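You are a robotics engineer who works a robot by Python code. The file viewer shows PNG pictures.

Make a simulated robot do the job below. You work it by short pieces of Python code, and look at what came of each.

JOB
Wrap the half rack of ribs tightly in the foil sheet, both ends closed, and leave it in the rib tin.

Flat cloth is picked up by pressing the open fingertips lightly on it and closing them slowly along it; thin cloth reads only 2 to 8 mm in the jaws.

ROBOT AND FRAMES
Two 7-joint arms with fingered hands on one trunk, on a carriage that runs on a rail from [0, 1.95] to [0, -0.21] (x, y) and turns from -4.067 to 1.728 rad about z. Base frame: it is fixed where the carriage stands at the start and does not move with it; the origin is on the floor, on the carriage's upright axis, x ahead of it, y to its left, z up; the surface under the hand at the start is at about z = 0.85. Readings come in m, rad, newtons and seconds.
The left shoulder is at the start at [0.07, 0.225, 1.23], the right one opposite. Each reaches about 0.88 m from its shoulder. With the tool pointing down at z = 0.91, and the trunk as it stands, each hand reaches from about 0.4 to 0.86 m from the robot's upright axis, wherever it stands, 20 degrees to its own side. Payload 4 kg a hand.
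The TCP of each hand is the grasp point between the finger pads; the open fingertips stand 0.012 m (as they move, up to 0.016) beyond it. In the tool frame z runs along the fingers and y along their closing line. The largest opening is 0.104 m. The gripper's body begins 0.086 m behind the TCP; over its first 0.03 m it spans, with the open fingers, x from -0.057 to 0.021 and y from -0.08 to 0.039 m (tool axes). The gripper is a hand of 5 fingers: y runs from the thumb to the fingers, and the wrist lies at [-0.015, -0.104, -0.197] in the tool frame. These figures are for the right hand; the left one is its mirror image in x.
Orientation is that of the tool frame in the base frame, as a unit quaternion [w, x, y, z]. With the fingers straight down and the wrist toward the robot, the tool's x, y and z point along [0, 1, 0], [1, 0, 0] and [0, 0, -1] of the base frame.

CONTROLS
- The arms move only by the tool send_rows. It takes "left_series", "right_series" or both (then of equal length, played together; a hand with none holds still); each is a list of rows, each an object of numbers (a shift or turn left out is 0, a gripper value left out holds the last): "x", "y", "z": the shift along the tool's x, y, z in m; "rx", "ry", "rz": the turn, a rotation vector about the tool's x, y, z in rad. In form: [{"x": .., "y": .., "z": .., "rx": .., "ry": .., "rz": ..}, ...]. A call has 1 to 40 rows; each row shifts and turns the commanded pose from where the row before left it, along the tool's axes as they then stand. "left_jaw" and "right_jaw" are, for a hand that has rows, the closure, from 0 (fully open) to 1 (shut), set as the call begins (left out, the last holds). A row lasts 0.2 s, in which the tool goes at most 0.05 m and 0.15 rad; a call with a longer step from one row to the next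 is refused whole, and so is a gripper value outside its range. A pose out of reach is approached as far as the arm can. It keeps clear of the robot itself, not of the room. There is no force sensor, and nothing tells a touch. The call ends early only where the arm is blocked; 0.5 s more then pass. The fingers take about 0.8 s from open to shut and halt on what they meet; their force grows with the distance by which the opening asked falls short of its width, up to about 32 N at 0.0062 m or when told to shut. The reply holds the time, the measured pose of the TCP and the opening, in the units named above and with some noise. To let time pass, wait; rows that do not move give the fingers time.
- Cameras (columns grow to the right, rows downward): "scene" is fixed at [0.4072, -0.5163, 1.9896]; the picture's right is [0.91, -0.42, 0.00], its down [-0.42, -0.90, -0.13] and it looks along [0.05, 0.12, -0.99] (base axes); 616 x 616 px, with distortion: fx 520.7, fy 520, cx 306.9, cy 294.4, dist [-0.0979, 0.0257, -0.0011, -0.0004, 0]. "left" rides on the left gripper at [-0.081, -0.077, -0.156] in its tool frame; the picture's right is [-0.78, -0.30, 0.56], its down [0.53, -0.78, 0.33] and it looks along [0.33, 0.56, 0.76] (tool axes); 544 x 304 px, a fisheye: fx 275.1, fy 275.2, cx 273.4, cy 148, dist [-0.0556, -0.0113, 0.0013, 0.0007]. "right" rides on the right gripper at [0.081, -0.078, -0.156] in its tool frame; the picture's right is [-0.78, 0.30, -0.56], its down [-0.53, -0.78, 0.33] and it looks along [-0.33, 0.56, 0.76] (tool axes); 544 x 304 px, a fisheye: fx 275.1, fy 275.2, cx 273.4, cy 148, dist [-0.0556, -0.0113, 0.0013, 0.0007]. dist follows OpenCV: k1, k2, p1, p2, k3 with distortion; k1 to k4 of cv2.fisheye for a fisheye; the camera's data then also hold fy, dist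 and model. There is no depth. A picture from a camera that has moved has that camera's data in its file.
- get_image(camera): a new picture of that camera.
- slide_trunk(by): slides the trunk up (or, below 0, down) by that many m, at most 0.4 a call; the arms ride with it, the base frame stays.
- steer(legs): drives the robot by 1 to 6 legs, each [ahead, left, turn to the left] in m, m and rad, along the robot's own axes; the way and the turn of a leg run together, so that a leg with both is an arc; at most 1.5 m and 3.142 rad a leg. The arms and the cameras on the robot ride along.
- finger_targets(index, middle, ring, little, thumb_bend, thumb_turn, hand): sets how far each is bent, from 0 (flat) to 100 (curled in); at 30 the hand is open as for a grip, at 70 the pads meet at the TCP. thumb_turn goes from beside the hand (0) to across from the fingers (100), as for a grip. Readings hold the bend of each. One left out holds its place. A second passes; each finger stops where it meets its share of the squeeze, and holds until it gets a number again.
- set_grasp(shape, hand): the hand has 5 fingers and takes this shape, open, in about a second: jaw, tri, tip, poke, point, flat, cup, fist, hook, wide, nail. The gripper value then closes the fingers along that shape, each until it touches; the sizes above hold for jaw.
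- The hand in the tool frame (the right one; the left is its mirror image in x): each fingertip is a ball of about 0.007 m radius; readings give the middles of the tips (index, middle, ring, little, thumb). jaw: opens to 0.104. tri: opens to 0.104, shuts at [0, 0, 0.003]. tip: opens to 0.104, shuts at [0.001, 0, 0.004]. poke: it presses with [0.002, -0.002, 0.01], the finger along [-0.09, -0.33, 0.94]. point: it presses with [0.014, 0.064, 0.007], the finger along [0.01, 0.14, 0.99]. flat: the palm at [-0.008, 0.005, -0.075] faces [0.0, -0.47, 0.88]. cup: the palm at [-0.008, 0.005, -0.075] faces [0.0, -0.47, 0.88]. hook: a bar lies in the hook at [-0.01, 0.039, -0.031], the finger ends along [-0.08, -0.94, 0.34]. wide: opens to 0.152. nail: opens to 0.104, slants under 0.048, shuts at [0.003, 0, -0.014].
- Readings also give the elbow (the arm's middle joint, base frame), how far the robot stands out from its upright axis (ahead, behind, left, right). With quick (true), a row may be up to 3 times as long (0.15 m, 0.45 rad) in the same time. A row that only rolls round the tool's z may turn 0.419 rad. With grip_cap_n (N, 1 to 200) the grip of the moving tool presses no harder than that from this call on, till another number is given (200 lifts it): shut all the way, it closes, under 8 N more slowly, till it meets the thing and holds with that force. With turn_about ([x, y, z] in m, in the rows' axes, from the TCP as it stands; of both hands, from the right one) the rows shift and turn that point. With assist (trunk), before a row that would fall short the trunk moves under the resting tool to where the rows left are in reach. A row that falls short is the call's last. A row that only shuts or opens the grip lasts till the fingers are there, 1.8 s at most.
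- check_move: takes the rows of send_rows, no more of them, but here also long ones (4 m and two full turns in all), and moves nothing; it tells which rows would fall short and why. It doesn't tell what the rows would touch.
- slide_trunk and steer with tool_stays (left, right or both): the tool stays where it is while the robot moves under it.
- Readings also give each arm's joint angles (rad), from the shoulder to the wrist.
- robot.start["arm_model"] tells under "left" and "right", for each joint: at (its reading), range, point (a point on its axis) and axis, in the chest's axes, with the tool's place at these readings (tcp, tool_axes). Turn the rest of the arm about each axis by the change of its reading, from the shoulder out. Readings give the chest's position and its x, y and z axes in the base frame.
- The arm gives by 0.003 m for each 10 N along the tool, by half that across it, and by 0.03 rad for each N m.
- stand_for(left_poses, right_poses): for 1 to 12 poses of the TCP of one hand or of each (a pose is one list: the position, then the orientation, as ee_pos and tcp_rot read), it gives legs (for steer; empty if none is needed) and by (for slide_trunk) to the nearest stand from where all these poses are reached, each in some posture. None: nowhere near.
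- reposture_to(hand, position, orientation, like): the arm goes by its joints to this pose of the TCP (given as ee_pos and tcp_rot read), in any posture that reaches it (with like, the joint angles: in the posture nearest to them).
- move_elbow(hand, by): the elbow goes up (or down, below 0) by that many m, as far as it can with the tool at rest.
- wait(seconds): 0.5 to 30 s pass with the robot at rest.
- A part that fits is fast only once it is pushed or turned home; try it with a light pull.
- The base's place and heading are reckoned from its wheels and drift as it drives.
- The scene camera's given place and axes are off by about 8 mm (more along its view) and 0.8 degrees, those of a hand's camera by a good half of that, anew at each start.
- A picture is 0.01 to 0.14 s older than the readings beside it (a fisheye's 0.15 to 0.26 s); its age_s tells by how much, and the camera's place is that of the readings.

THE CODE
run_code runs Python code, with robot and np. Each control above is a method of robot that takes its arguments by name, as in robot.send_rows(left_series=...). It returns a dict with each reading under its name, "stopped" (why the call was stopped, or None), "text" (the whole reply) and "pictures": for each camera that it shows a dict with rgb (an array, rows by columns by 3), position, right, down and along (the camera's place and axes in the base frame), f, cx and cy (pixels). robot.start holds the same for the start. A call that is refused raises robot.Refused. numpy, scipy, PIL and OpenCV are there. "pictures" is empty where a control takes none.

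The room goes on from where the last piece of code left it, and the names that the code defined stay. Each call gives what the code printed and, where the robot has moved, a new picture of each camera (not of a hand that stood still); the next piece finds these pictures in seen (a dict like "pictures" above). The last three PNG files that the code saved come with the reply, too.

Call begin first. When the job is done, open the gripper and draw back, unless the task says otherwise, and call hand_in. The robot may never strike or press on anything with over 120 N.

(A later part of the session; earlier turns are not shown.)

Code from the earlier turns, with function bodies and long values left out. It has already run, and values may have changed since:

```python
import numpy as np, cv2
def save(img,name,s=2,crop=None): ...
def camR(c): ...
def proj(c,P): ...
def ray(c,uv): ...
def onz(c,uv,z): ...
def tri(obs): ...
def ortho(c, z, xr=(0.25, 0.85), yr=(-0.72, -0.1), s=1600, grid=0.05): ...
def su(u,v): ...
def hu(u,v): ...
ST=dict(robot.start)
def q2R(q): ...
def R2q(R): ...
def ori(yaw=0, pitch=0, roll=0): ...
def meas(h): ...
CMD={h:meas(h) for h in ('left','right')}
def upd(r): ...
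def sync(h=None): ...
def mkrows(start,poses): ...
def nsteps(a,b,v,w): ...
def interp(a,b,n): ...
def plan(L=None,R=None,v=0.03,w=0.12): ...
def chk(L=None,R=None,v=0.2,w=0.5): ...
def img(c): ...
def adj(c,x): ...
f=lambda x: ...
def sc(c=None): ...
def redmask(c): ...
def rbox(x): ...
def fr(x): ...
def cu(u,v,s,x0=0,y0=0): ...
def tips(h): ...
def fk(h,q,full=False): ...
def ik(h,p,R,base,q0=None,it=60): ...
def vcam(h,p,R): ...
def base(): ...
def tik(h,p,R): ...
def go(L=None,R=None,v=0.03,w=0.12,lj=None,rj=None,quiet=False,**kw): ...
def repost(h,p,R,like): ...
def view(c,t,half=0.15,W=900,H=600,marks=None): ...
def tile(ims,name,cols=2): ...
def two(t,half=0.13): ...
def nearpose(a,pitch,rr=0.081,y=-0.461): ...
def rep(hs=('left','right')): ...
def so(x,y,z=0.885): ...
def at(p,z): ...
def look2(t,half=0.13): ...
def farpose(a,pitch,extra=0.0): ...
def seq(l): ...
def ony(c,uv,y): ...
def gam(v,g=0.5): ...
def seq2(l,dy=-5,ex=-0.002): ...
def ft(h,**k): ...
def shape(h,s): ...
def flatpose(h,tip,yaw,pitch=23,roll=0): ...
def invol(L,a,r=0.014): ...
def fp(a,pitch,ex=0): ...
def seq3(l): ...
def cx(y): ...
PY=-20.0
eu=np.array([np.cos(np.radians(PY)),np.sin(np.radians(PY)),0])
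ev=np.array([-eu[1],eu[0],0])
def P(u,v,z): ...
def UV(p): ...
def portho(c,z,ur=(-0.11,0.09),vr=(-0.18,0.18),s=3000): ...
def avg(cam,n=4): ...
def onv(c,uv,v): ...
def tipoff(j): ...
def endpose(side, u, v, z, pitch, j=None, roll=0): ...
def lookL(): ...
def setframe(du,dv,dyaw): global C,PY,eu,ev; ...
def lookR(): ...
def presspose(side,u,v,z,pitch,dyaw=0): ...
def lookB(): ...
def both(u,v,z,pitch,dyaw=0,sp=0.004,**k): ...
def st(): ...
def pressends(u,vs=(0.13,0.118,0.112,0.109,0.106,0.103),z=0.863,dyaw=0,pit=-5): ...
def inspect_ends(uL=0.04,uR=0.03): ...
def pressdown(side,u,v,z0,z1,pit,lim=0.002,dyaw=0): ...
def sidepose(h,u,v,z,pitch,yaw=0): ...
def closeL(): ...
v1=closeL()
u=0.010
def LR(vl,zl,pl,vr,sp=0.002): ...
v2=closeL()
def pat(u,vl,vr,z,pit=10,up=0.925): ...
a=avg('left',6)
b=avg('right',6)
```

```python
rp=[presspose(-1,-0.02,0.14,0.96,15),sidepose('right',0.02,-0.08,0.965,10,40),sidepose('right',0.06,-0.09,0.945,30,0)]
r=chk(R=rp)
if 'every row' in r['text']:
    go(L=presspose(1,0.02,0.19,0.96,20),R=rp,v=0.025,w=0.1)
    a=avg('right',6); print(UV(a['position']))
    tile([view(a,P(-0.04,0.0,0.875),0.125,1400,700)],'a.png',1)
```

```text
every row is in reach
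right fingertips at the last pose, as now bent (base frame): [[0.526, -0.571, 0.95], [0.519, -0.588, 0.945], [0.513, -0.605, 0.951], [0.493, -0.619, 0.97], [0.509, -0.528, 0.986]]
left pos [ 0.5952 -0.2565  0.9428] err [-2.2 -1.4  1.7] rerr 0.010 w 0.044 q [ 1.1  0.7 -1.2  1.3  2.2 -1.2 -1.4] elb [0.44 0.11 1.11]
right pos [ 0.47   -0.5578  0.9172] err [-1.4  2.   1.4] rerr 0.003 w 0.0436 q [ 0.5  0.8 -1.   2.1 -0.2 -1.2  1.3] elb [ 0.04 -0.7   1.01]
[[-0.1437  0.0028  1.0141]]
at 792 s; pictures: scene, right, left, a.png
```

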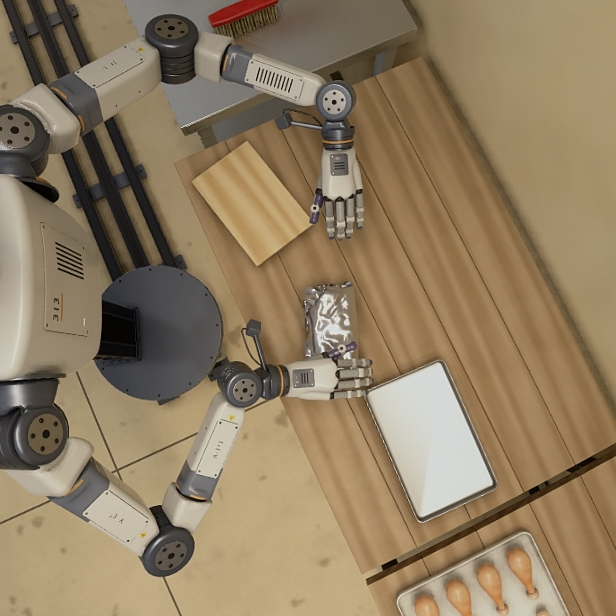

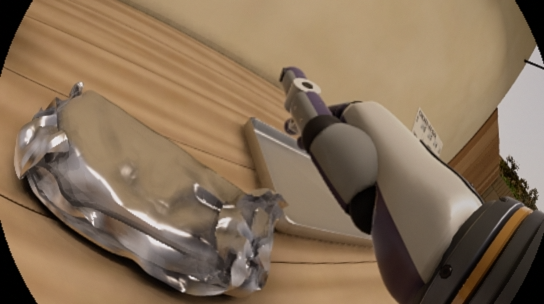

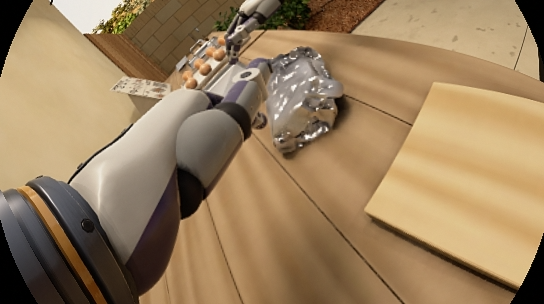

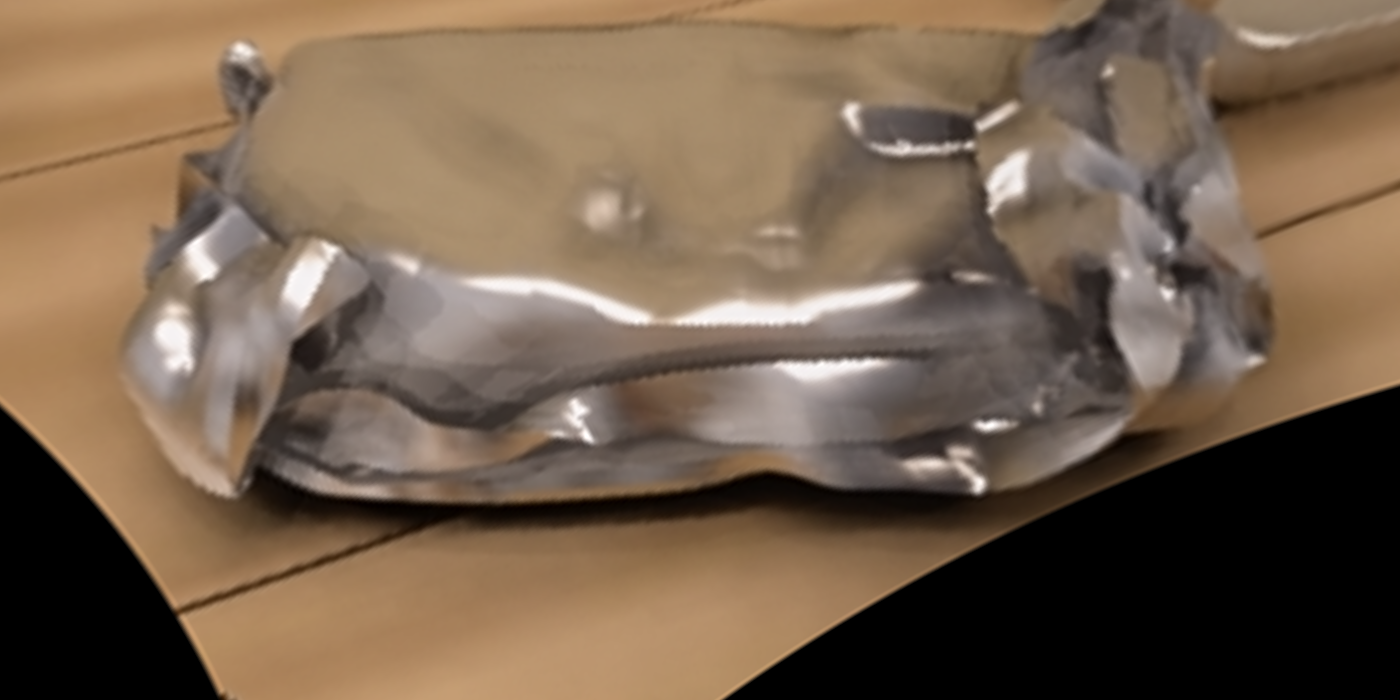

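```python
go(R=[sidepose('right',0.06,-0.06,0.975,15,0),(P(-0.005,0.01,0.97),ori(PY,0))],v=0.02,w=0.1)
shape('right','wide'); upd(robot.wait(seconds=2.5)); print(ST['right_bend'],ST['right_fingertips'],ST['right_grip_width'])
c=avg('scene')
# tin corners at rim height
o=ortho(c,0.875,(0.42,0.75),(-1.0,-0.55),2200); save(o,'b.png',1)
for p in [(0.585,-0.778,0.875),(0.585,-0.778,0.92)]: tik('right',np.array(p),ori(-2,0))
save(portho(c,0.885,s=2500),'a.png',1)
```

```text
right pos [ 0.496  -0.4718  0.9712] err [-0.1  2.1  1.2] rerr 0.004 w 0.0436 q [ 0.9  0.4 -0.9  1.9  0.4 -1.7  1. ] elb [ 0.18 -0.65  1.04]
right wide [13.0, 17.0, 15.0, 1.0, 0.0, 79.0] [[0.0059, 0.0844, -0.0137], [-0.0108, 0.0821, -0.0126], [-0.0276, 0.0816, -0.015], [-0.0462, 0.0753, -0.0352], [0.009, -0.0771, -0.0093]]
[14.0, 16.0, 13.0, 0.0, 0.0, 100.0] [[0.006, 0.0828, -0.014], [-0.0111, 0.083, -0.0126], [-0.0279, 0.0846, -0.0166], [-0.0451, 0.0772, -0.0371], [0.0001, -0.0827, -0.0148]] 0.1519
right ik err 0.0000 [ 1.01  0.6  -0.82  0.85  1.13 -0.92 -0.27] elbow [ 0.1745 -0.6943  1.09  ] wrist [ 0.4805 -0.7894  1.072 ] cam [ 0.5096 -0.693   1.032 ]
right ik err 0.0002 [ 1.05  0.63 -0.79  0.93  1.1  -1.02 -0.22] elbow [ 0.1717 -0.7027  1.1022] wrist [ 0.4805 -0.7894  1.117 ] cam [ 0.5096 -0.693   1.077 ]
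at 797 s; pictures: scene, right, b.png, a.png
```

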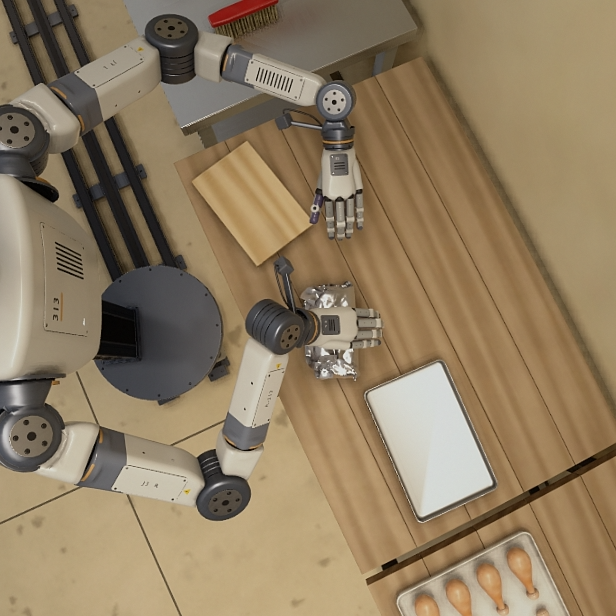

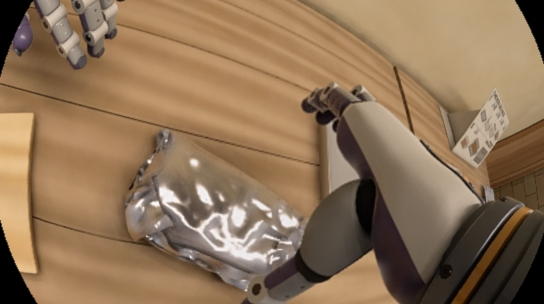

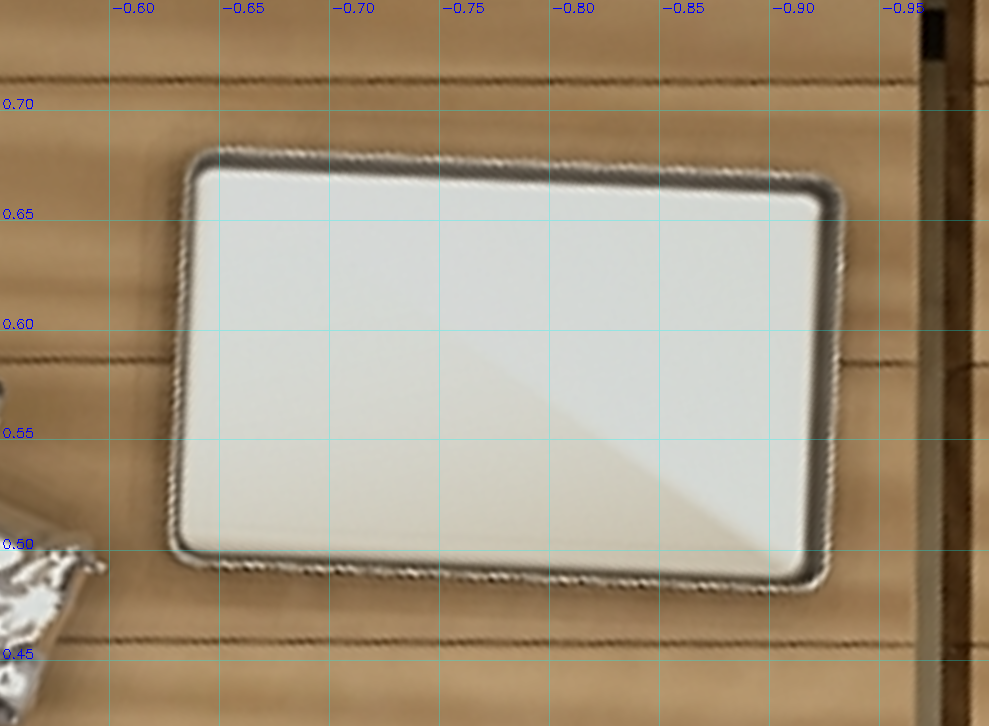

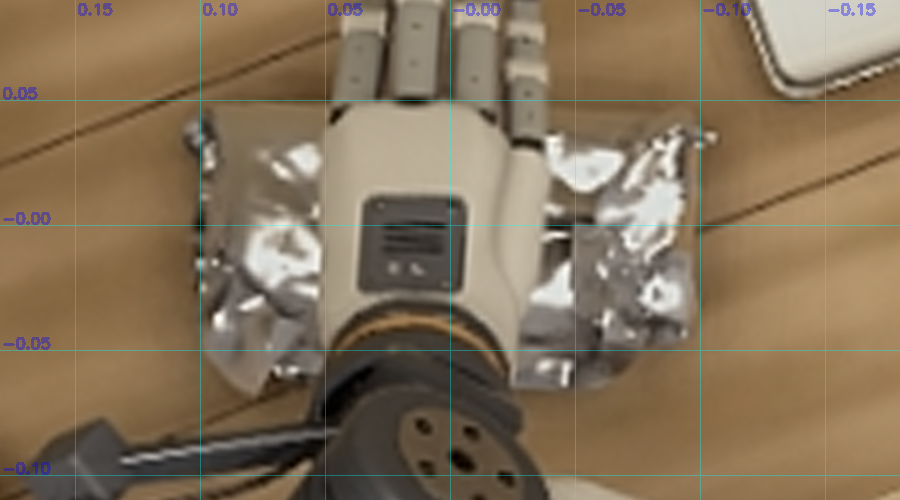

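```python
def squeeze(v,u=-0.003,z=0.870,cap=10,j=0.55,n=7):
    go(R=(P(u,v,0.935),ori(PY,0)),rj=0.1,v=0.02,quiet=True,grip_cap_n=cap)
    go(R=(P(u,v,z),ori(PY,0)),v=0.012,quiet=True)
    go(R=[(None,None)]*n,rj=j,grip_cap_n=cap)
    print(UV(tips('right')))
    im=[view(img('right'),P(-0.01,v,0.88),0.11,684,450),view(img('left'),P(-0.01,0.06,0.88),0.09,684,450)]
    go(R=[(None,None)]*4,rj=0.15,quiet=True)
    go(R=(P(u,v,0.935),ori(PY,0)),v=0.015,quiet=True)
    return im
ims=squeeze(0.05)
tile(ims+[portho(sc(),0.885,s=1900)],'a.png',2)
```

```text
right pos [ 0.5093 -0.4359  0.8731] err [-3.4  1.5  3.1] rerr 0.006 w 0.0834 q [ 0.7  0.4 -1.   1.8  0.3 -1.5  1.1] elb [ 0.17 -0.62  1.  ]
[[ 0.0384  0.0559  0.8688]
 [ 0.0397  0.0389  0.8691]
 [ 0.0397  0.022   0.8735]
 [ 0.034   0.0078  0.8859]
 [-0.0621  0.0514  0.8713]]
at 806 s; pictures: scene, right, a.png
```

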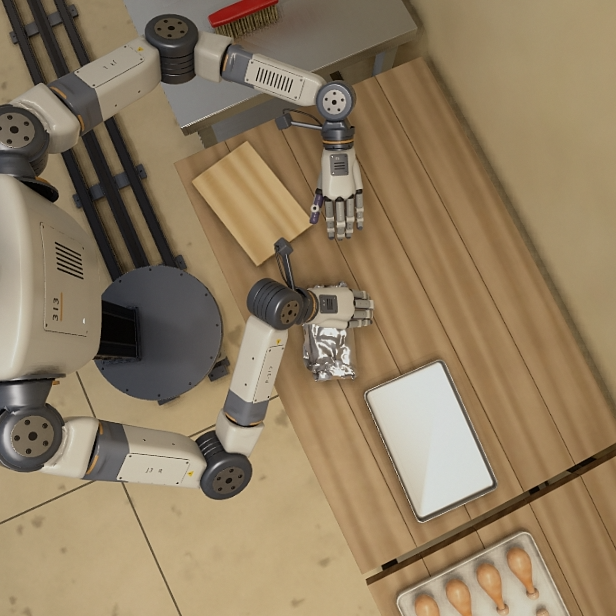

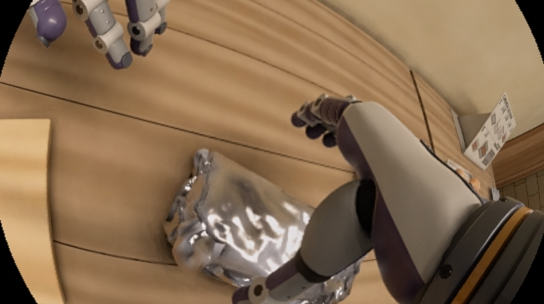

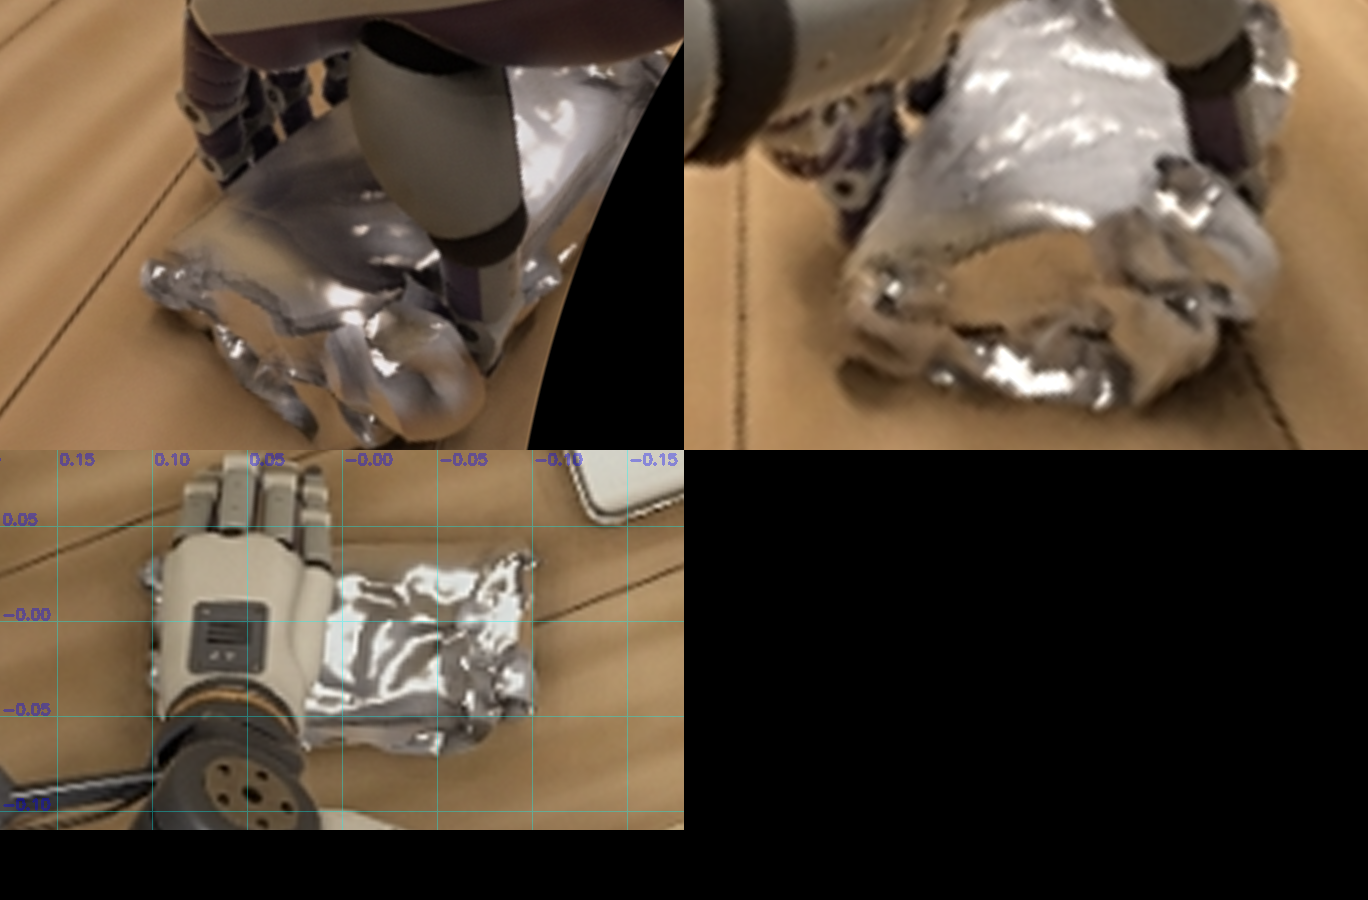

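```python
setframe(-0.006,0.0,1.0)
ims=squeeze(-0.042,u=0.002)
go(R=(P(-0.02,-0.16,0.96),ori(PY+10,0)),v=0.02,quiet=True)
c=avg('scene'); tile(ims+[portho(c,0.885,s=1900),view(avg('right'),P(-0.01,0,0.88),0.13,684,450)],'a.png',2)
```

```text
[ 0.4915 -0.4828  0.    ] -20.5
right pos [ 0.479  -0.5201  0.8719] err [0.3 2.8 1.9] rerr 0.005 w 0.0836 q [ 0.7  0.6 -0.9  1.9  0.4 -1.4  1. ] elb [ 0.11 -0.68  1.01]
[[ 0.0464 -0.0333  0.8673]
 [ 0.0466 -0.0505  0.8685]
 [ 0.0461 -0.0677  0.8714]
 [ 0.0419 -0.0817  0.8841]
 [-0.0544 -0.0385  0.8699]]
at 817 s; pictures: scene, right, a.png
```

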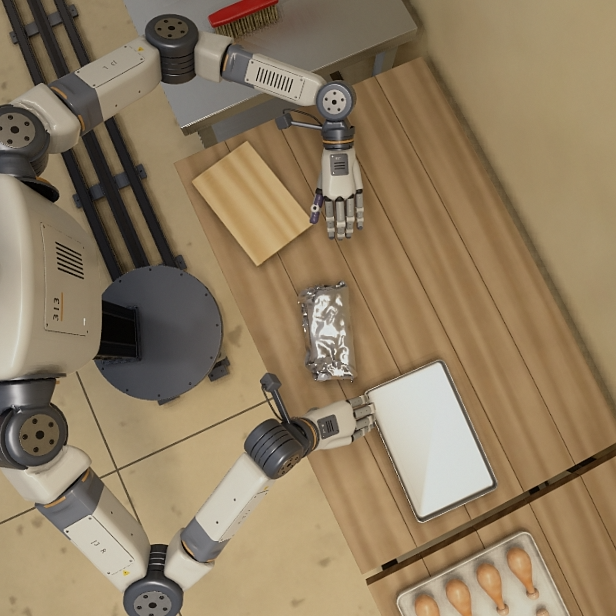

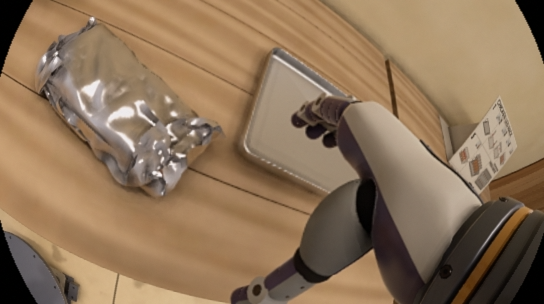

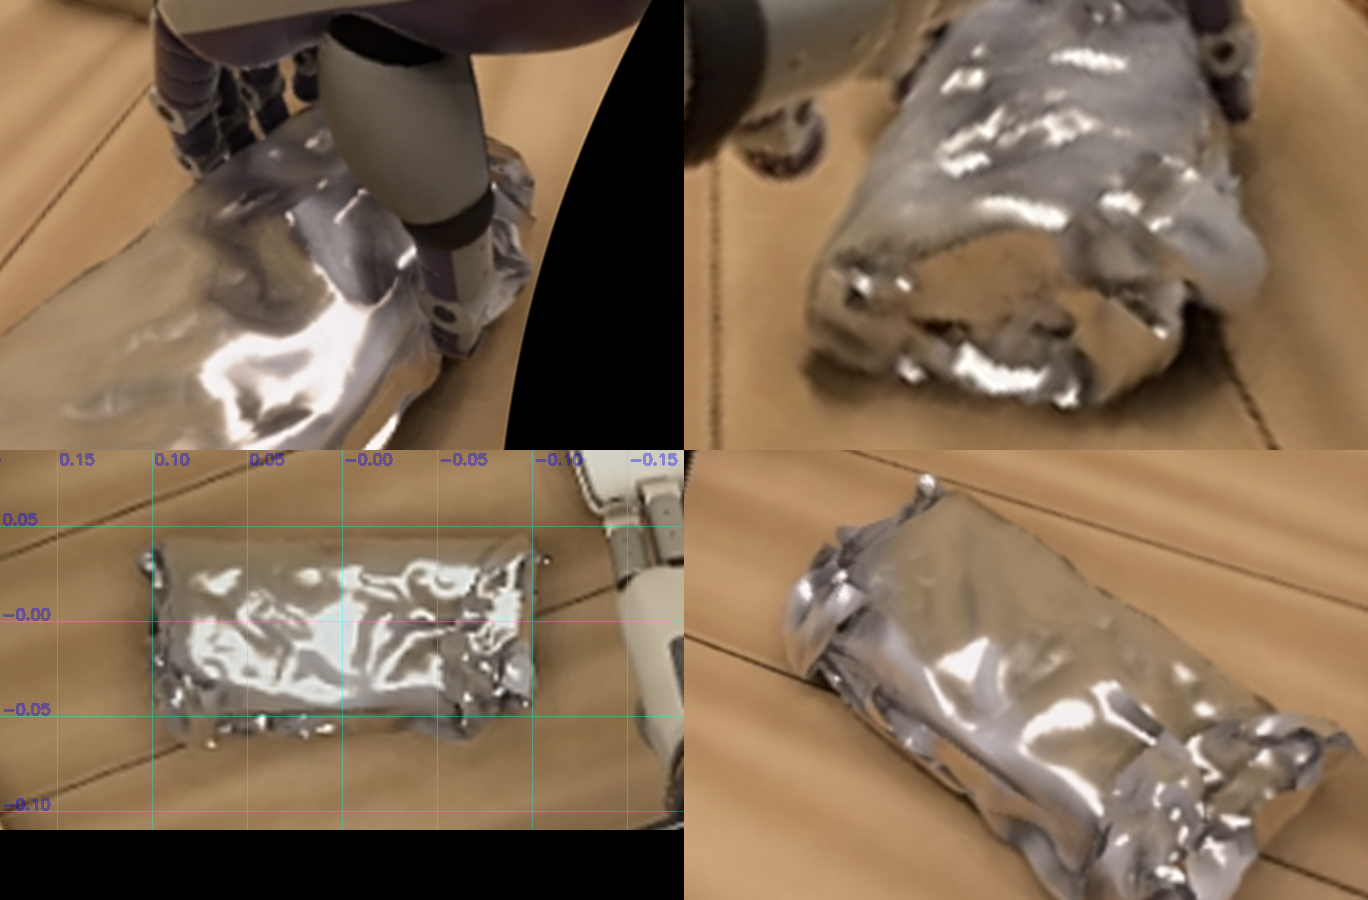

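```python
a=avg('right',6)
d=ray(a,(482,140))[0]; print(d)
v=view(a,a['position']+d*0.6,0.16,700,600)
save(sc(),'s.png',2)
tile([v,view(a,(0.58,-0.78,0.86),0.2,700,600)],'a.png',2)
```

```text
[ 0.4745 -0.8703 -0.132 ]
at 817 s; pictures: s.png, a.png
```

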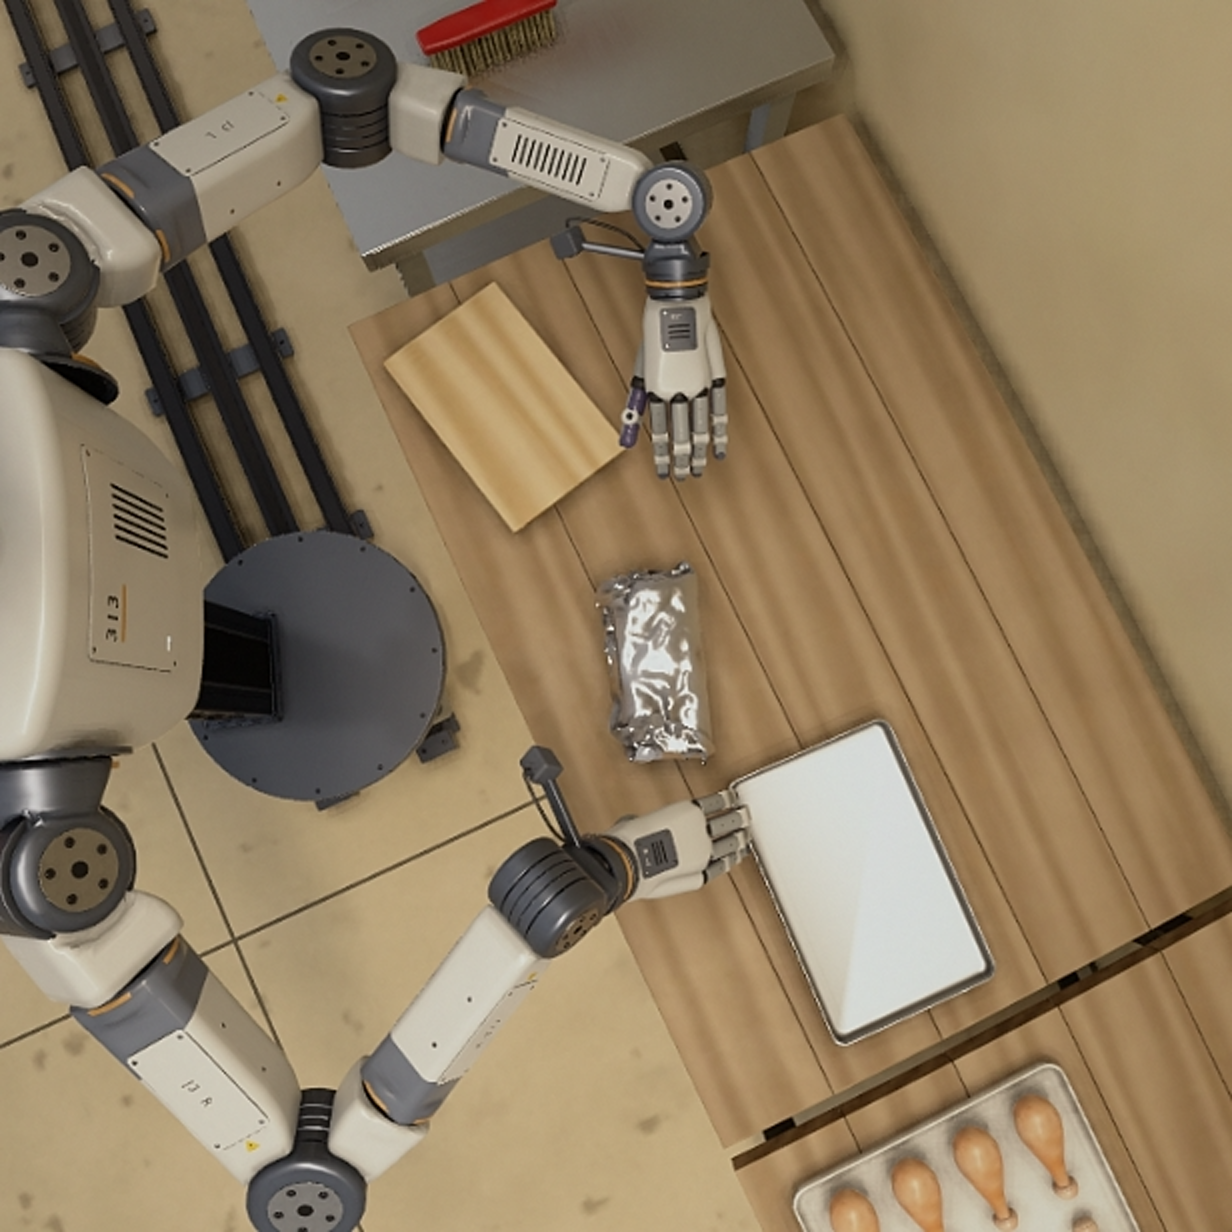

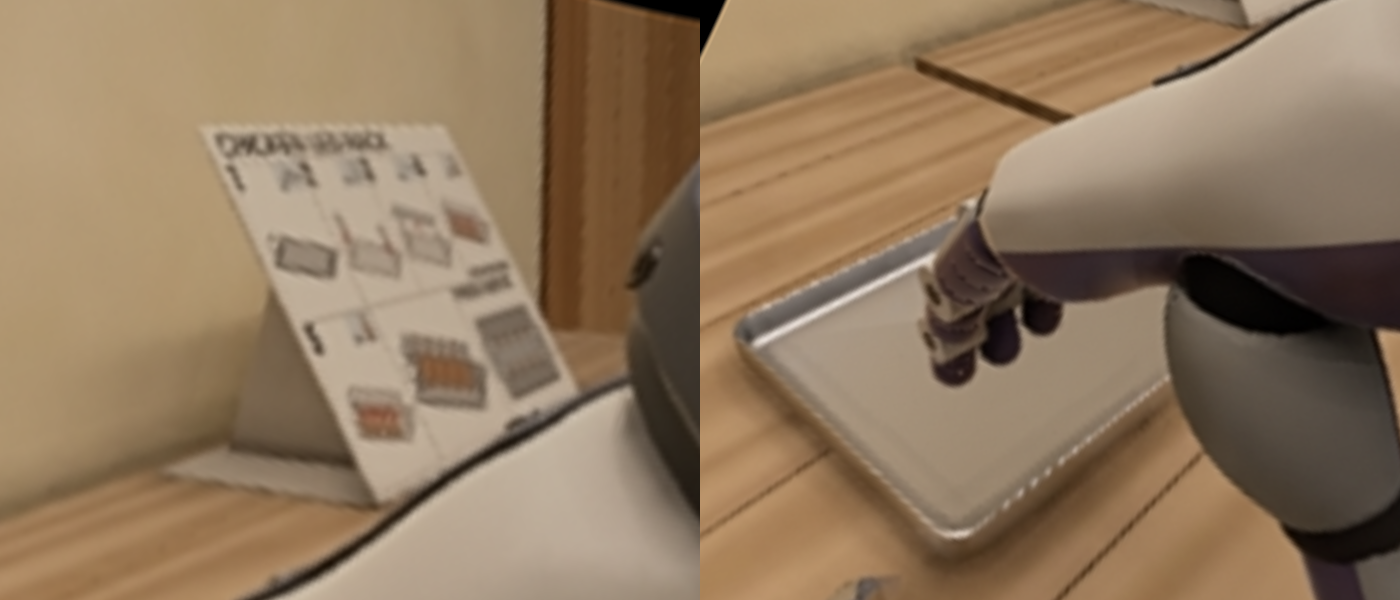

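```python
g=P(0.001,0.004,0.868)
go(R=(g+[0,0,0.07],ori(PY,0)),rj=0.1,v=0.02,quiet=True)
go(R=(g,ori(PY,0)),v=0.012,quiet=True)
go(R=[(None,None)]*7,rj=0.6,grip_cap_n=16); print(UV(tips('right')))
def lk2(): 
    p=meas('right')[0]; return view(img('right'),p+[0,0,0.01]+0.03*ev,0.13,684,450)
i0=lk2()
go(R=(g+[0,0,0.012],None),v=0.004); i1=lk2(); l1=view(img('left'),P(0,0.05,0.88),0.1,684,450)
go(R=[(None,None)]*5); i2=lk2(); print(UV(tips('right')))
tile([i0,i1,i2,l1],'a.png',2)
```

```text
right pos [ 0.4943 -0.4765  0.8694] err [0.4 3.  1.4] rerr 0.006 w 0.0827 q [ 0.7  0.5 -1.   1.8  0.3 -1.5  1. ] elb [ 0.14 -0.65  1.  ]
[[ 0.0454  0.0126  0.8642]
 [ 0.0451 -0.0036  0.8655]
 [ 0.0446 -0.0215  0.8692]
 [ 0.0405 -0.035   0.8808]
 [-0.056   0.0084  0.8672]]
right pos [ 0.4926 -0.4771  0.8822] err [-1.3  2.4  2.2] rerr 0.007 w 0.0827 q [ 0.7  0.5 -1.   1.9  0.3 -1.5  1. ] elb [ 0.15 -0.65  1.01]
right pos [ 0.4928 -0.477   0.8825] err [-1.1  2.5  2.5] rerr 0.007 w 0.0827 q [ 0.7  0.5 -1.   1.9  0.3 -1.5  1. ] elb [ 0.15 -0.65  1.01]
[[ 0.0442  0.0116  0.8772]
 [ 0.0439 -0.0046  0.8786]
 [ 0.0434 -0.0225  0.8822]
 [ 0.0393 -0.036   0.8937]
 [-0.0573  0.0074  0.8804]]
at 827 s; pictures: scene, right, a.png
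```

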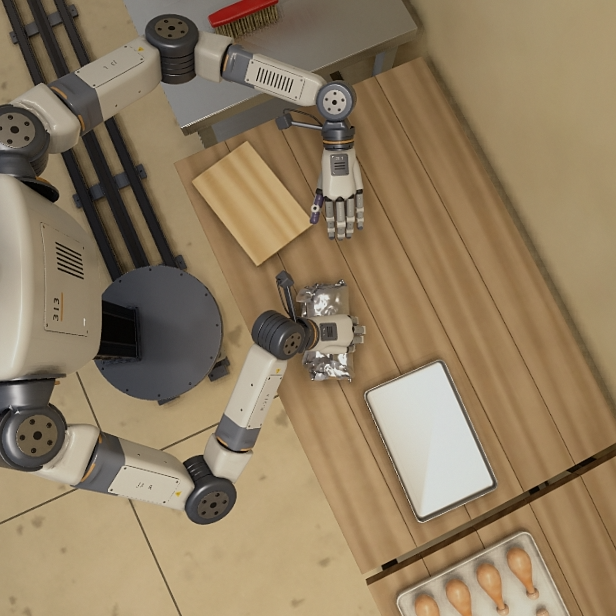

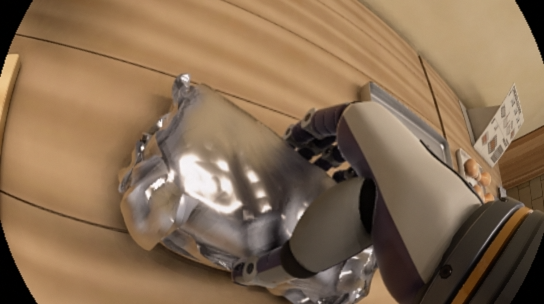

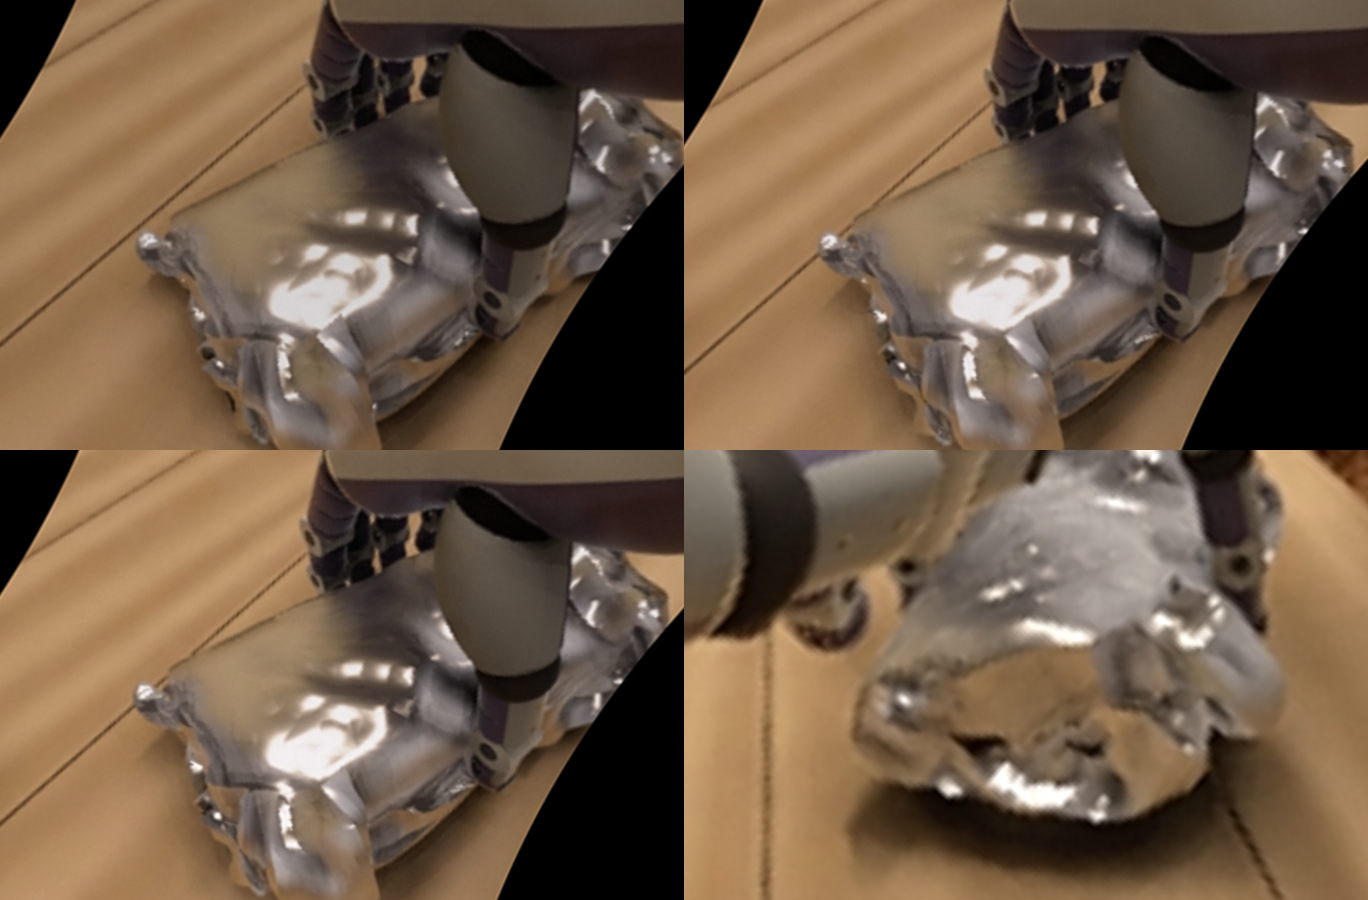

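```python
go(R=(g+[0,0,0.06]-0.02*eu,None),v=0.008)
t=presspose(1,0.062,0.085,0.92,46); r=chk(L=[presspose(1,0.05,0.15,0.935,35),t])
if 'every row' in r['text']:
    go(L=[presspose(1,0.05,0.15,0.935,35),t],v=0.015,w=0.08); print(UV(tips('left')))
    a=avg('left',8); print(UV(a['position']))
    v=view(a,P(-0.025,0.10,0.932),0.065,1000,640)
    tile([v,((v['rgb']/255.)**0.5*255).astype(np.uint8)],'a.png',1)
```

```text
right pos [ 0.4744 -0.4693  0.931 ] err [-0.7  3.1  3. ] rerr 0.007 w 0.0827 q [ 0.8  0.5 -0.9  2.   0.4 -1.7  1. ] elb [ 0.15 -0.66  1.02]
every row is in reach
left fingertips at the last pose, as now bent (base frame): [[0.563, -0.419, 0.922], [0.578, -0.428, 0.923], [0.595, -0.431, 0.926], [0.622, -0.422, 0.938], [0.545, -0.37, 0.951]]
left pos [ 0.5843 -0.3788  0.877 ] err [-1.  -1.   0.6] rerr 0.009 w 0.044 q [ 0.9  0.3 -1.   0.7  2.4 -1.3 -1.8] elb [ 0.42 -0.02  1.04]
[[0.0441 0.0854 0.9211]
 [0.062  0.081  0.9219]
 [0.0786 0.085  0.9249]
 [0.1005 0.1036 0.9369]
 [0.01   0.1242 0.9503]]
[[-0.0318  0.2947  0.9307]]
at 832 s; pictures: scene, right, left, a.png
```

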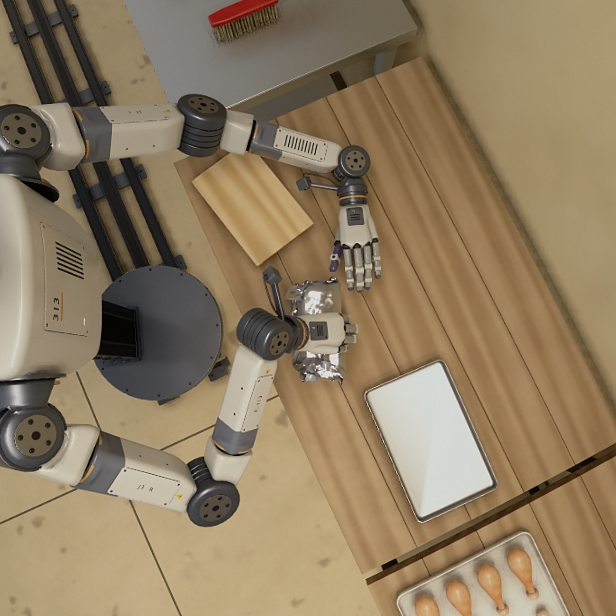

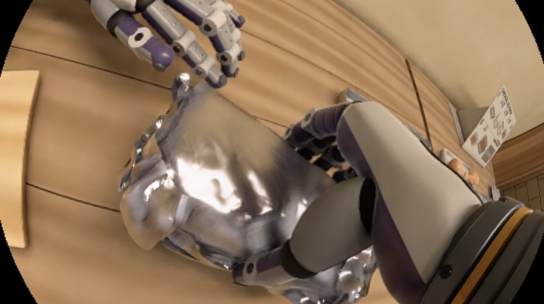

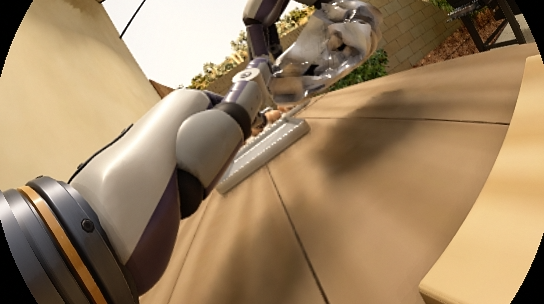

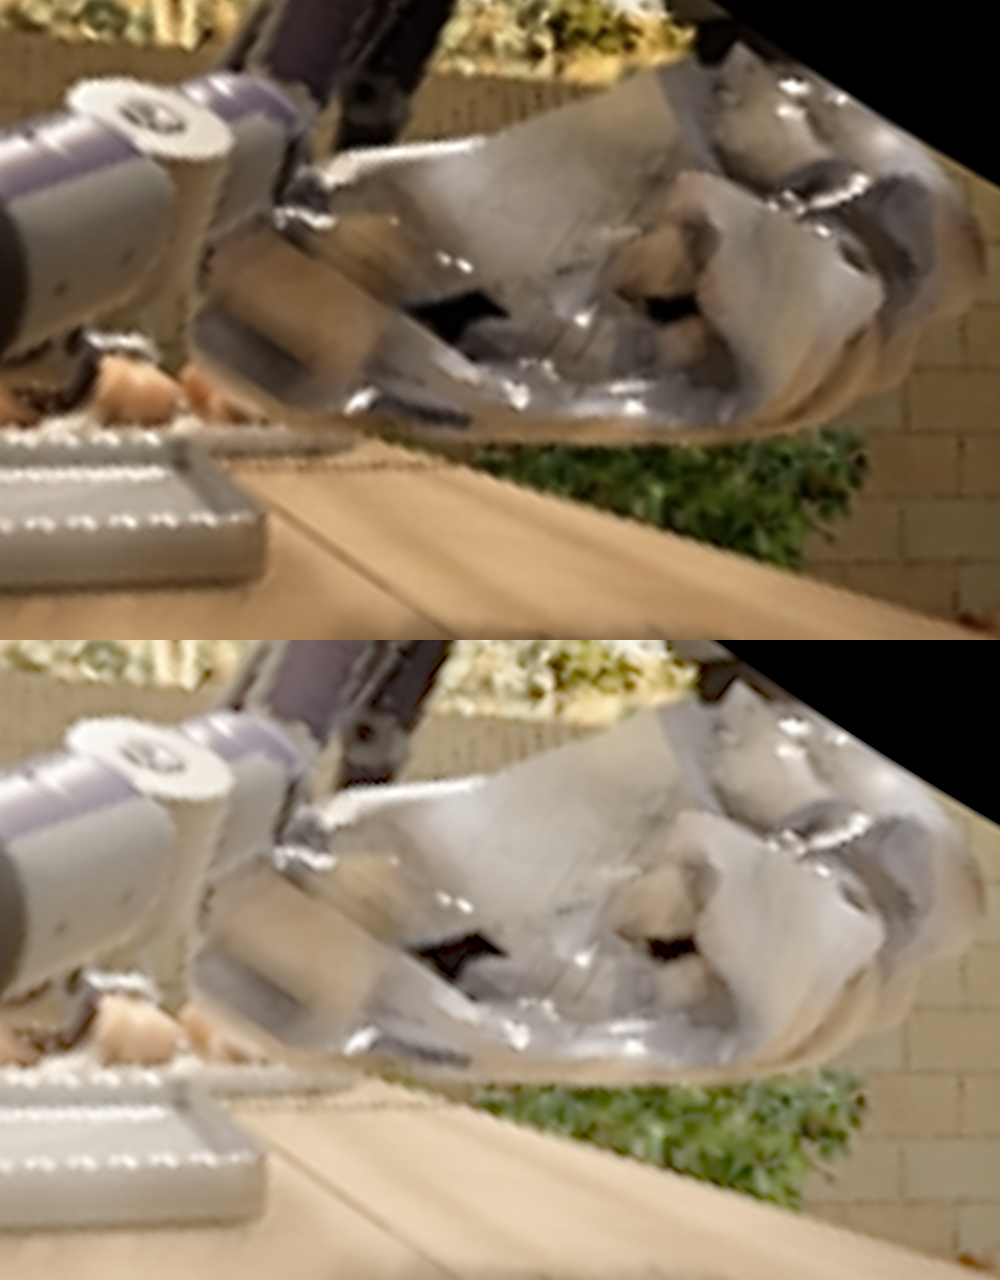

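```python
go(L=[presspose(1,0.05,0.15,0.935,35),presspose(1,-0.027,0.17,0.90,22)],v=0.015,w=0.08,quiet=True)
g=g-0.02*eu; setframe(-0.02,0,0)
go(R=(g+[0,0,0.008],None),v=0.008,quiet=True); go(R=(g,None),v=0.003)
u=-0.010
go(L=presspose(1,u,0.135,0.8605,22),v=0.008); print(UV(tips('left')))
def lk3(): return view(img('right'),P(-0.005,0.10,0.875),0.07,684,450)
ims=[lk3()]
for vv,zz in [(0.118,0.859),(0.111,0.859),(0.107,0.860)]:
    go(L=presspose(1,u,vv,zz,22),v=0.002,quiet=True); print(vv,UV(tips('left'))[:3],ST['left_bend']); ims.append(lk3())
tile(ims,'a.png',2)
```

```text
[ 0.4728 -0.4758  0.    ] -20.5
right pos [ 0.4733 -0.4708  0.8717] err [-1.8  1.6  3.7] rerr 0.006 w 0.0828 q [ 0.7  0.5 -1.   1.9  0.3 -1.5  1.1] elb [ 0.13 -0.65  1.  ]
left pos [ 0.5225 -0.2866  0.8409] err [ 1.1 -0.8  1.4] rerr 0.007 w 0.044 q [ 0.9  0.7 -1.2  1.4  2.1 -0.9 -1.4] elb [0.4  0.11 1.06]
[[-0.0259  0.136   0.8632]
 [-0.008   0.1317  0.8622]
 [ 0.0086  0.1343  0.8666]
 [ 0.0304  0.1466  0.8851]
 [-0.0601  0.1597  0.9056]]
0.118 [[-0.0275  0.1179  0.8608]
 [-0.0096  0.1136  0.8598]
 [ 0.007   0.1162  0.8642]] [26.0, 26.0, 26.0, 21.0, 34.0, 18.0]
0.111 [[-0.0276  0.1104  0.8608]
 [-0.0096  0.1061  0.8598]
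 [ 0.007   0.1087  0.8642]] [26.0, 26.0, 26.0, 21.0, 34.0, 18.0]
0.107 [[-0.0271  0.1074  0.8619]
 [-0.0092  0.1031  0.8609]
 [ 0.0071  0.1061  0.8657]] [26.0, 26.0, 26.0, 21.0, 34.0, 18.0]
at 844 s; pictures: scene, right, left, a.png
```

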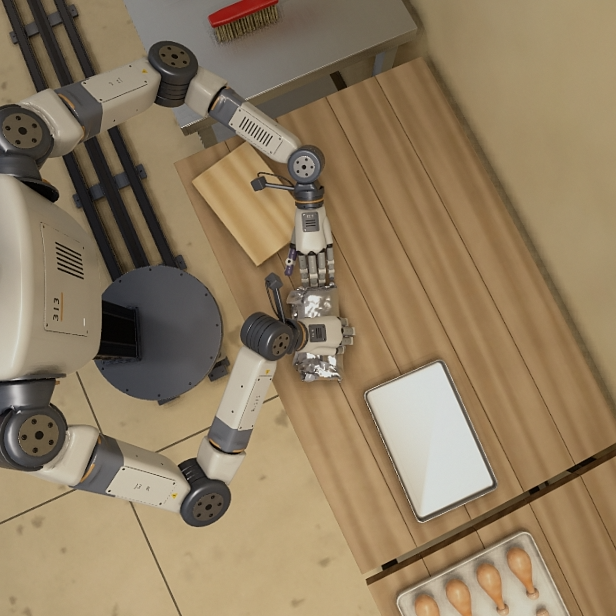

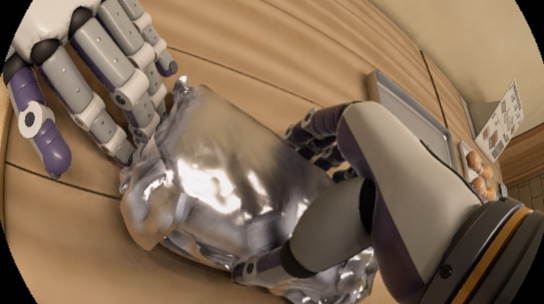

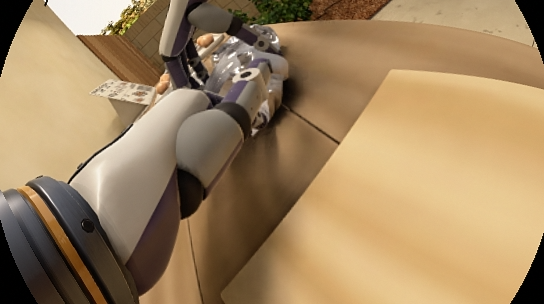

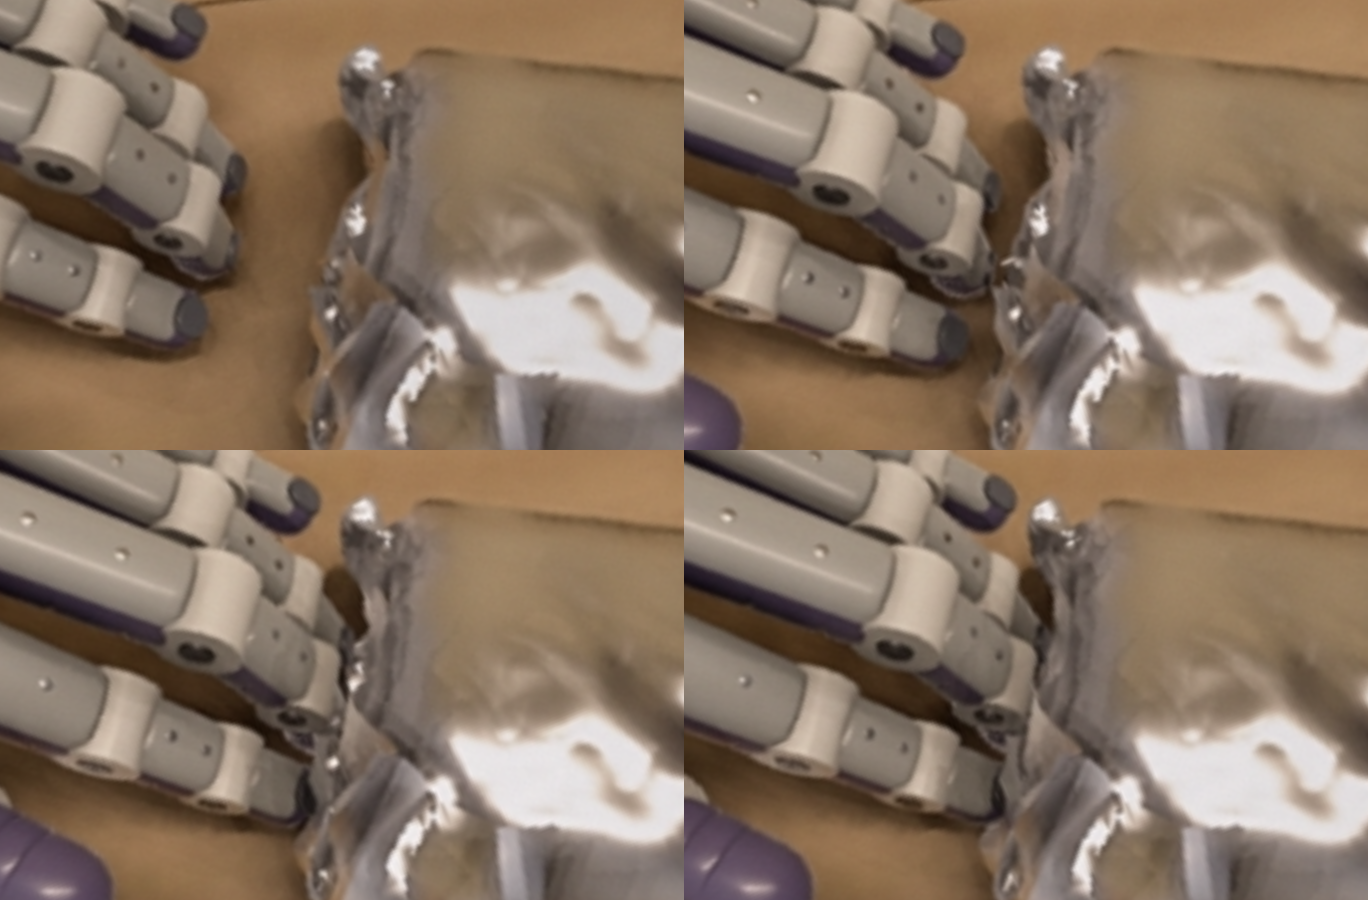

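```python
ims=[]
for vv,zz in [(0.104,0.860),(0.1035,0.864),(0.1035,0.868)]:
    go(L=presspose(1,u,vv,zz,22),v=0.0015,quiet=True); print(vv,UV(tips('left'))[:3],ST['left_bend'],(meas('right')[0]-CMD['right'][0])@ev); ims.append(lk3())
go(L=presspose(1,u,0.14,0.869,22),v=0.005,quiet=True); ims.append(lk3())
tile(ims,'b.png',2)
def axial():
    go(L=presspose(1,0.02,0.17,0.92,30),v=0.02,w=0.08,quiet=True)
    go(R=[(g+[0,0,0.01],None),(g+[0,0,0.058],None)],v=0.008,quiet=True)
    go(L=[presspose(1,0.075,0.15,0.925,40),presspose(1,0.088,0.085,0.92,46)],v=0.015,w=0.08,quiet=True)
    a=avg('left',8); print(UV(a['position']))
    return view(a,P(-0.005,0.10,0.93),0.065,1000,640)
v2=axial(); tile([v,v2],'a.png',1)
```

```text
0.104 [[-0.028   0.1038  0.8629]
 [-0.0108  0.1008  0.8613]
 [ 0.0062  0.1025  0.8666]] [27.0, 27.0, 26.0, 21.0, 34.0, 18.0] 0.0005457792498561058
0.1035 [[-0.0262  0.1032  0.8665]
 [-0.0093  0.1009  0.8651]
 [ 0.0077  0.1017  0.8711]] [27.0, 27.0, 26.0, 21.0, 34.0, 18.0] 0.0004871327690572193
0.1035 [[-0.0266  0.1041  0.8708]
 [-0.0097  0.1019  0.8694]
 [ 0.0073  0.1026  0.8743]] [27.0, 27.0, 26.0, 21.0, 34.0, 18.0] 0.0006744672069069302
[[-0.0055  0.2943  0.9315]]
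at 854 s; pictures: scene, right, left, b.png, a.png
```

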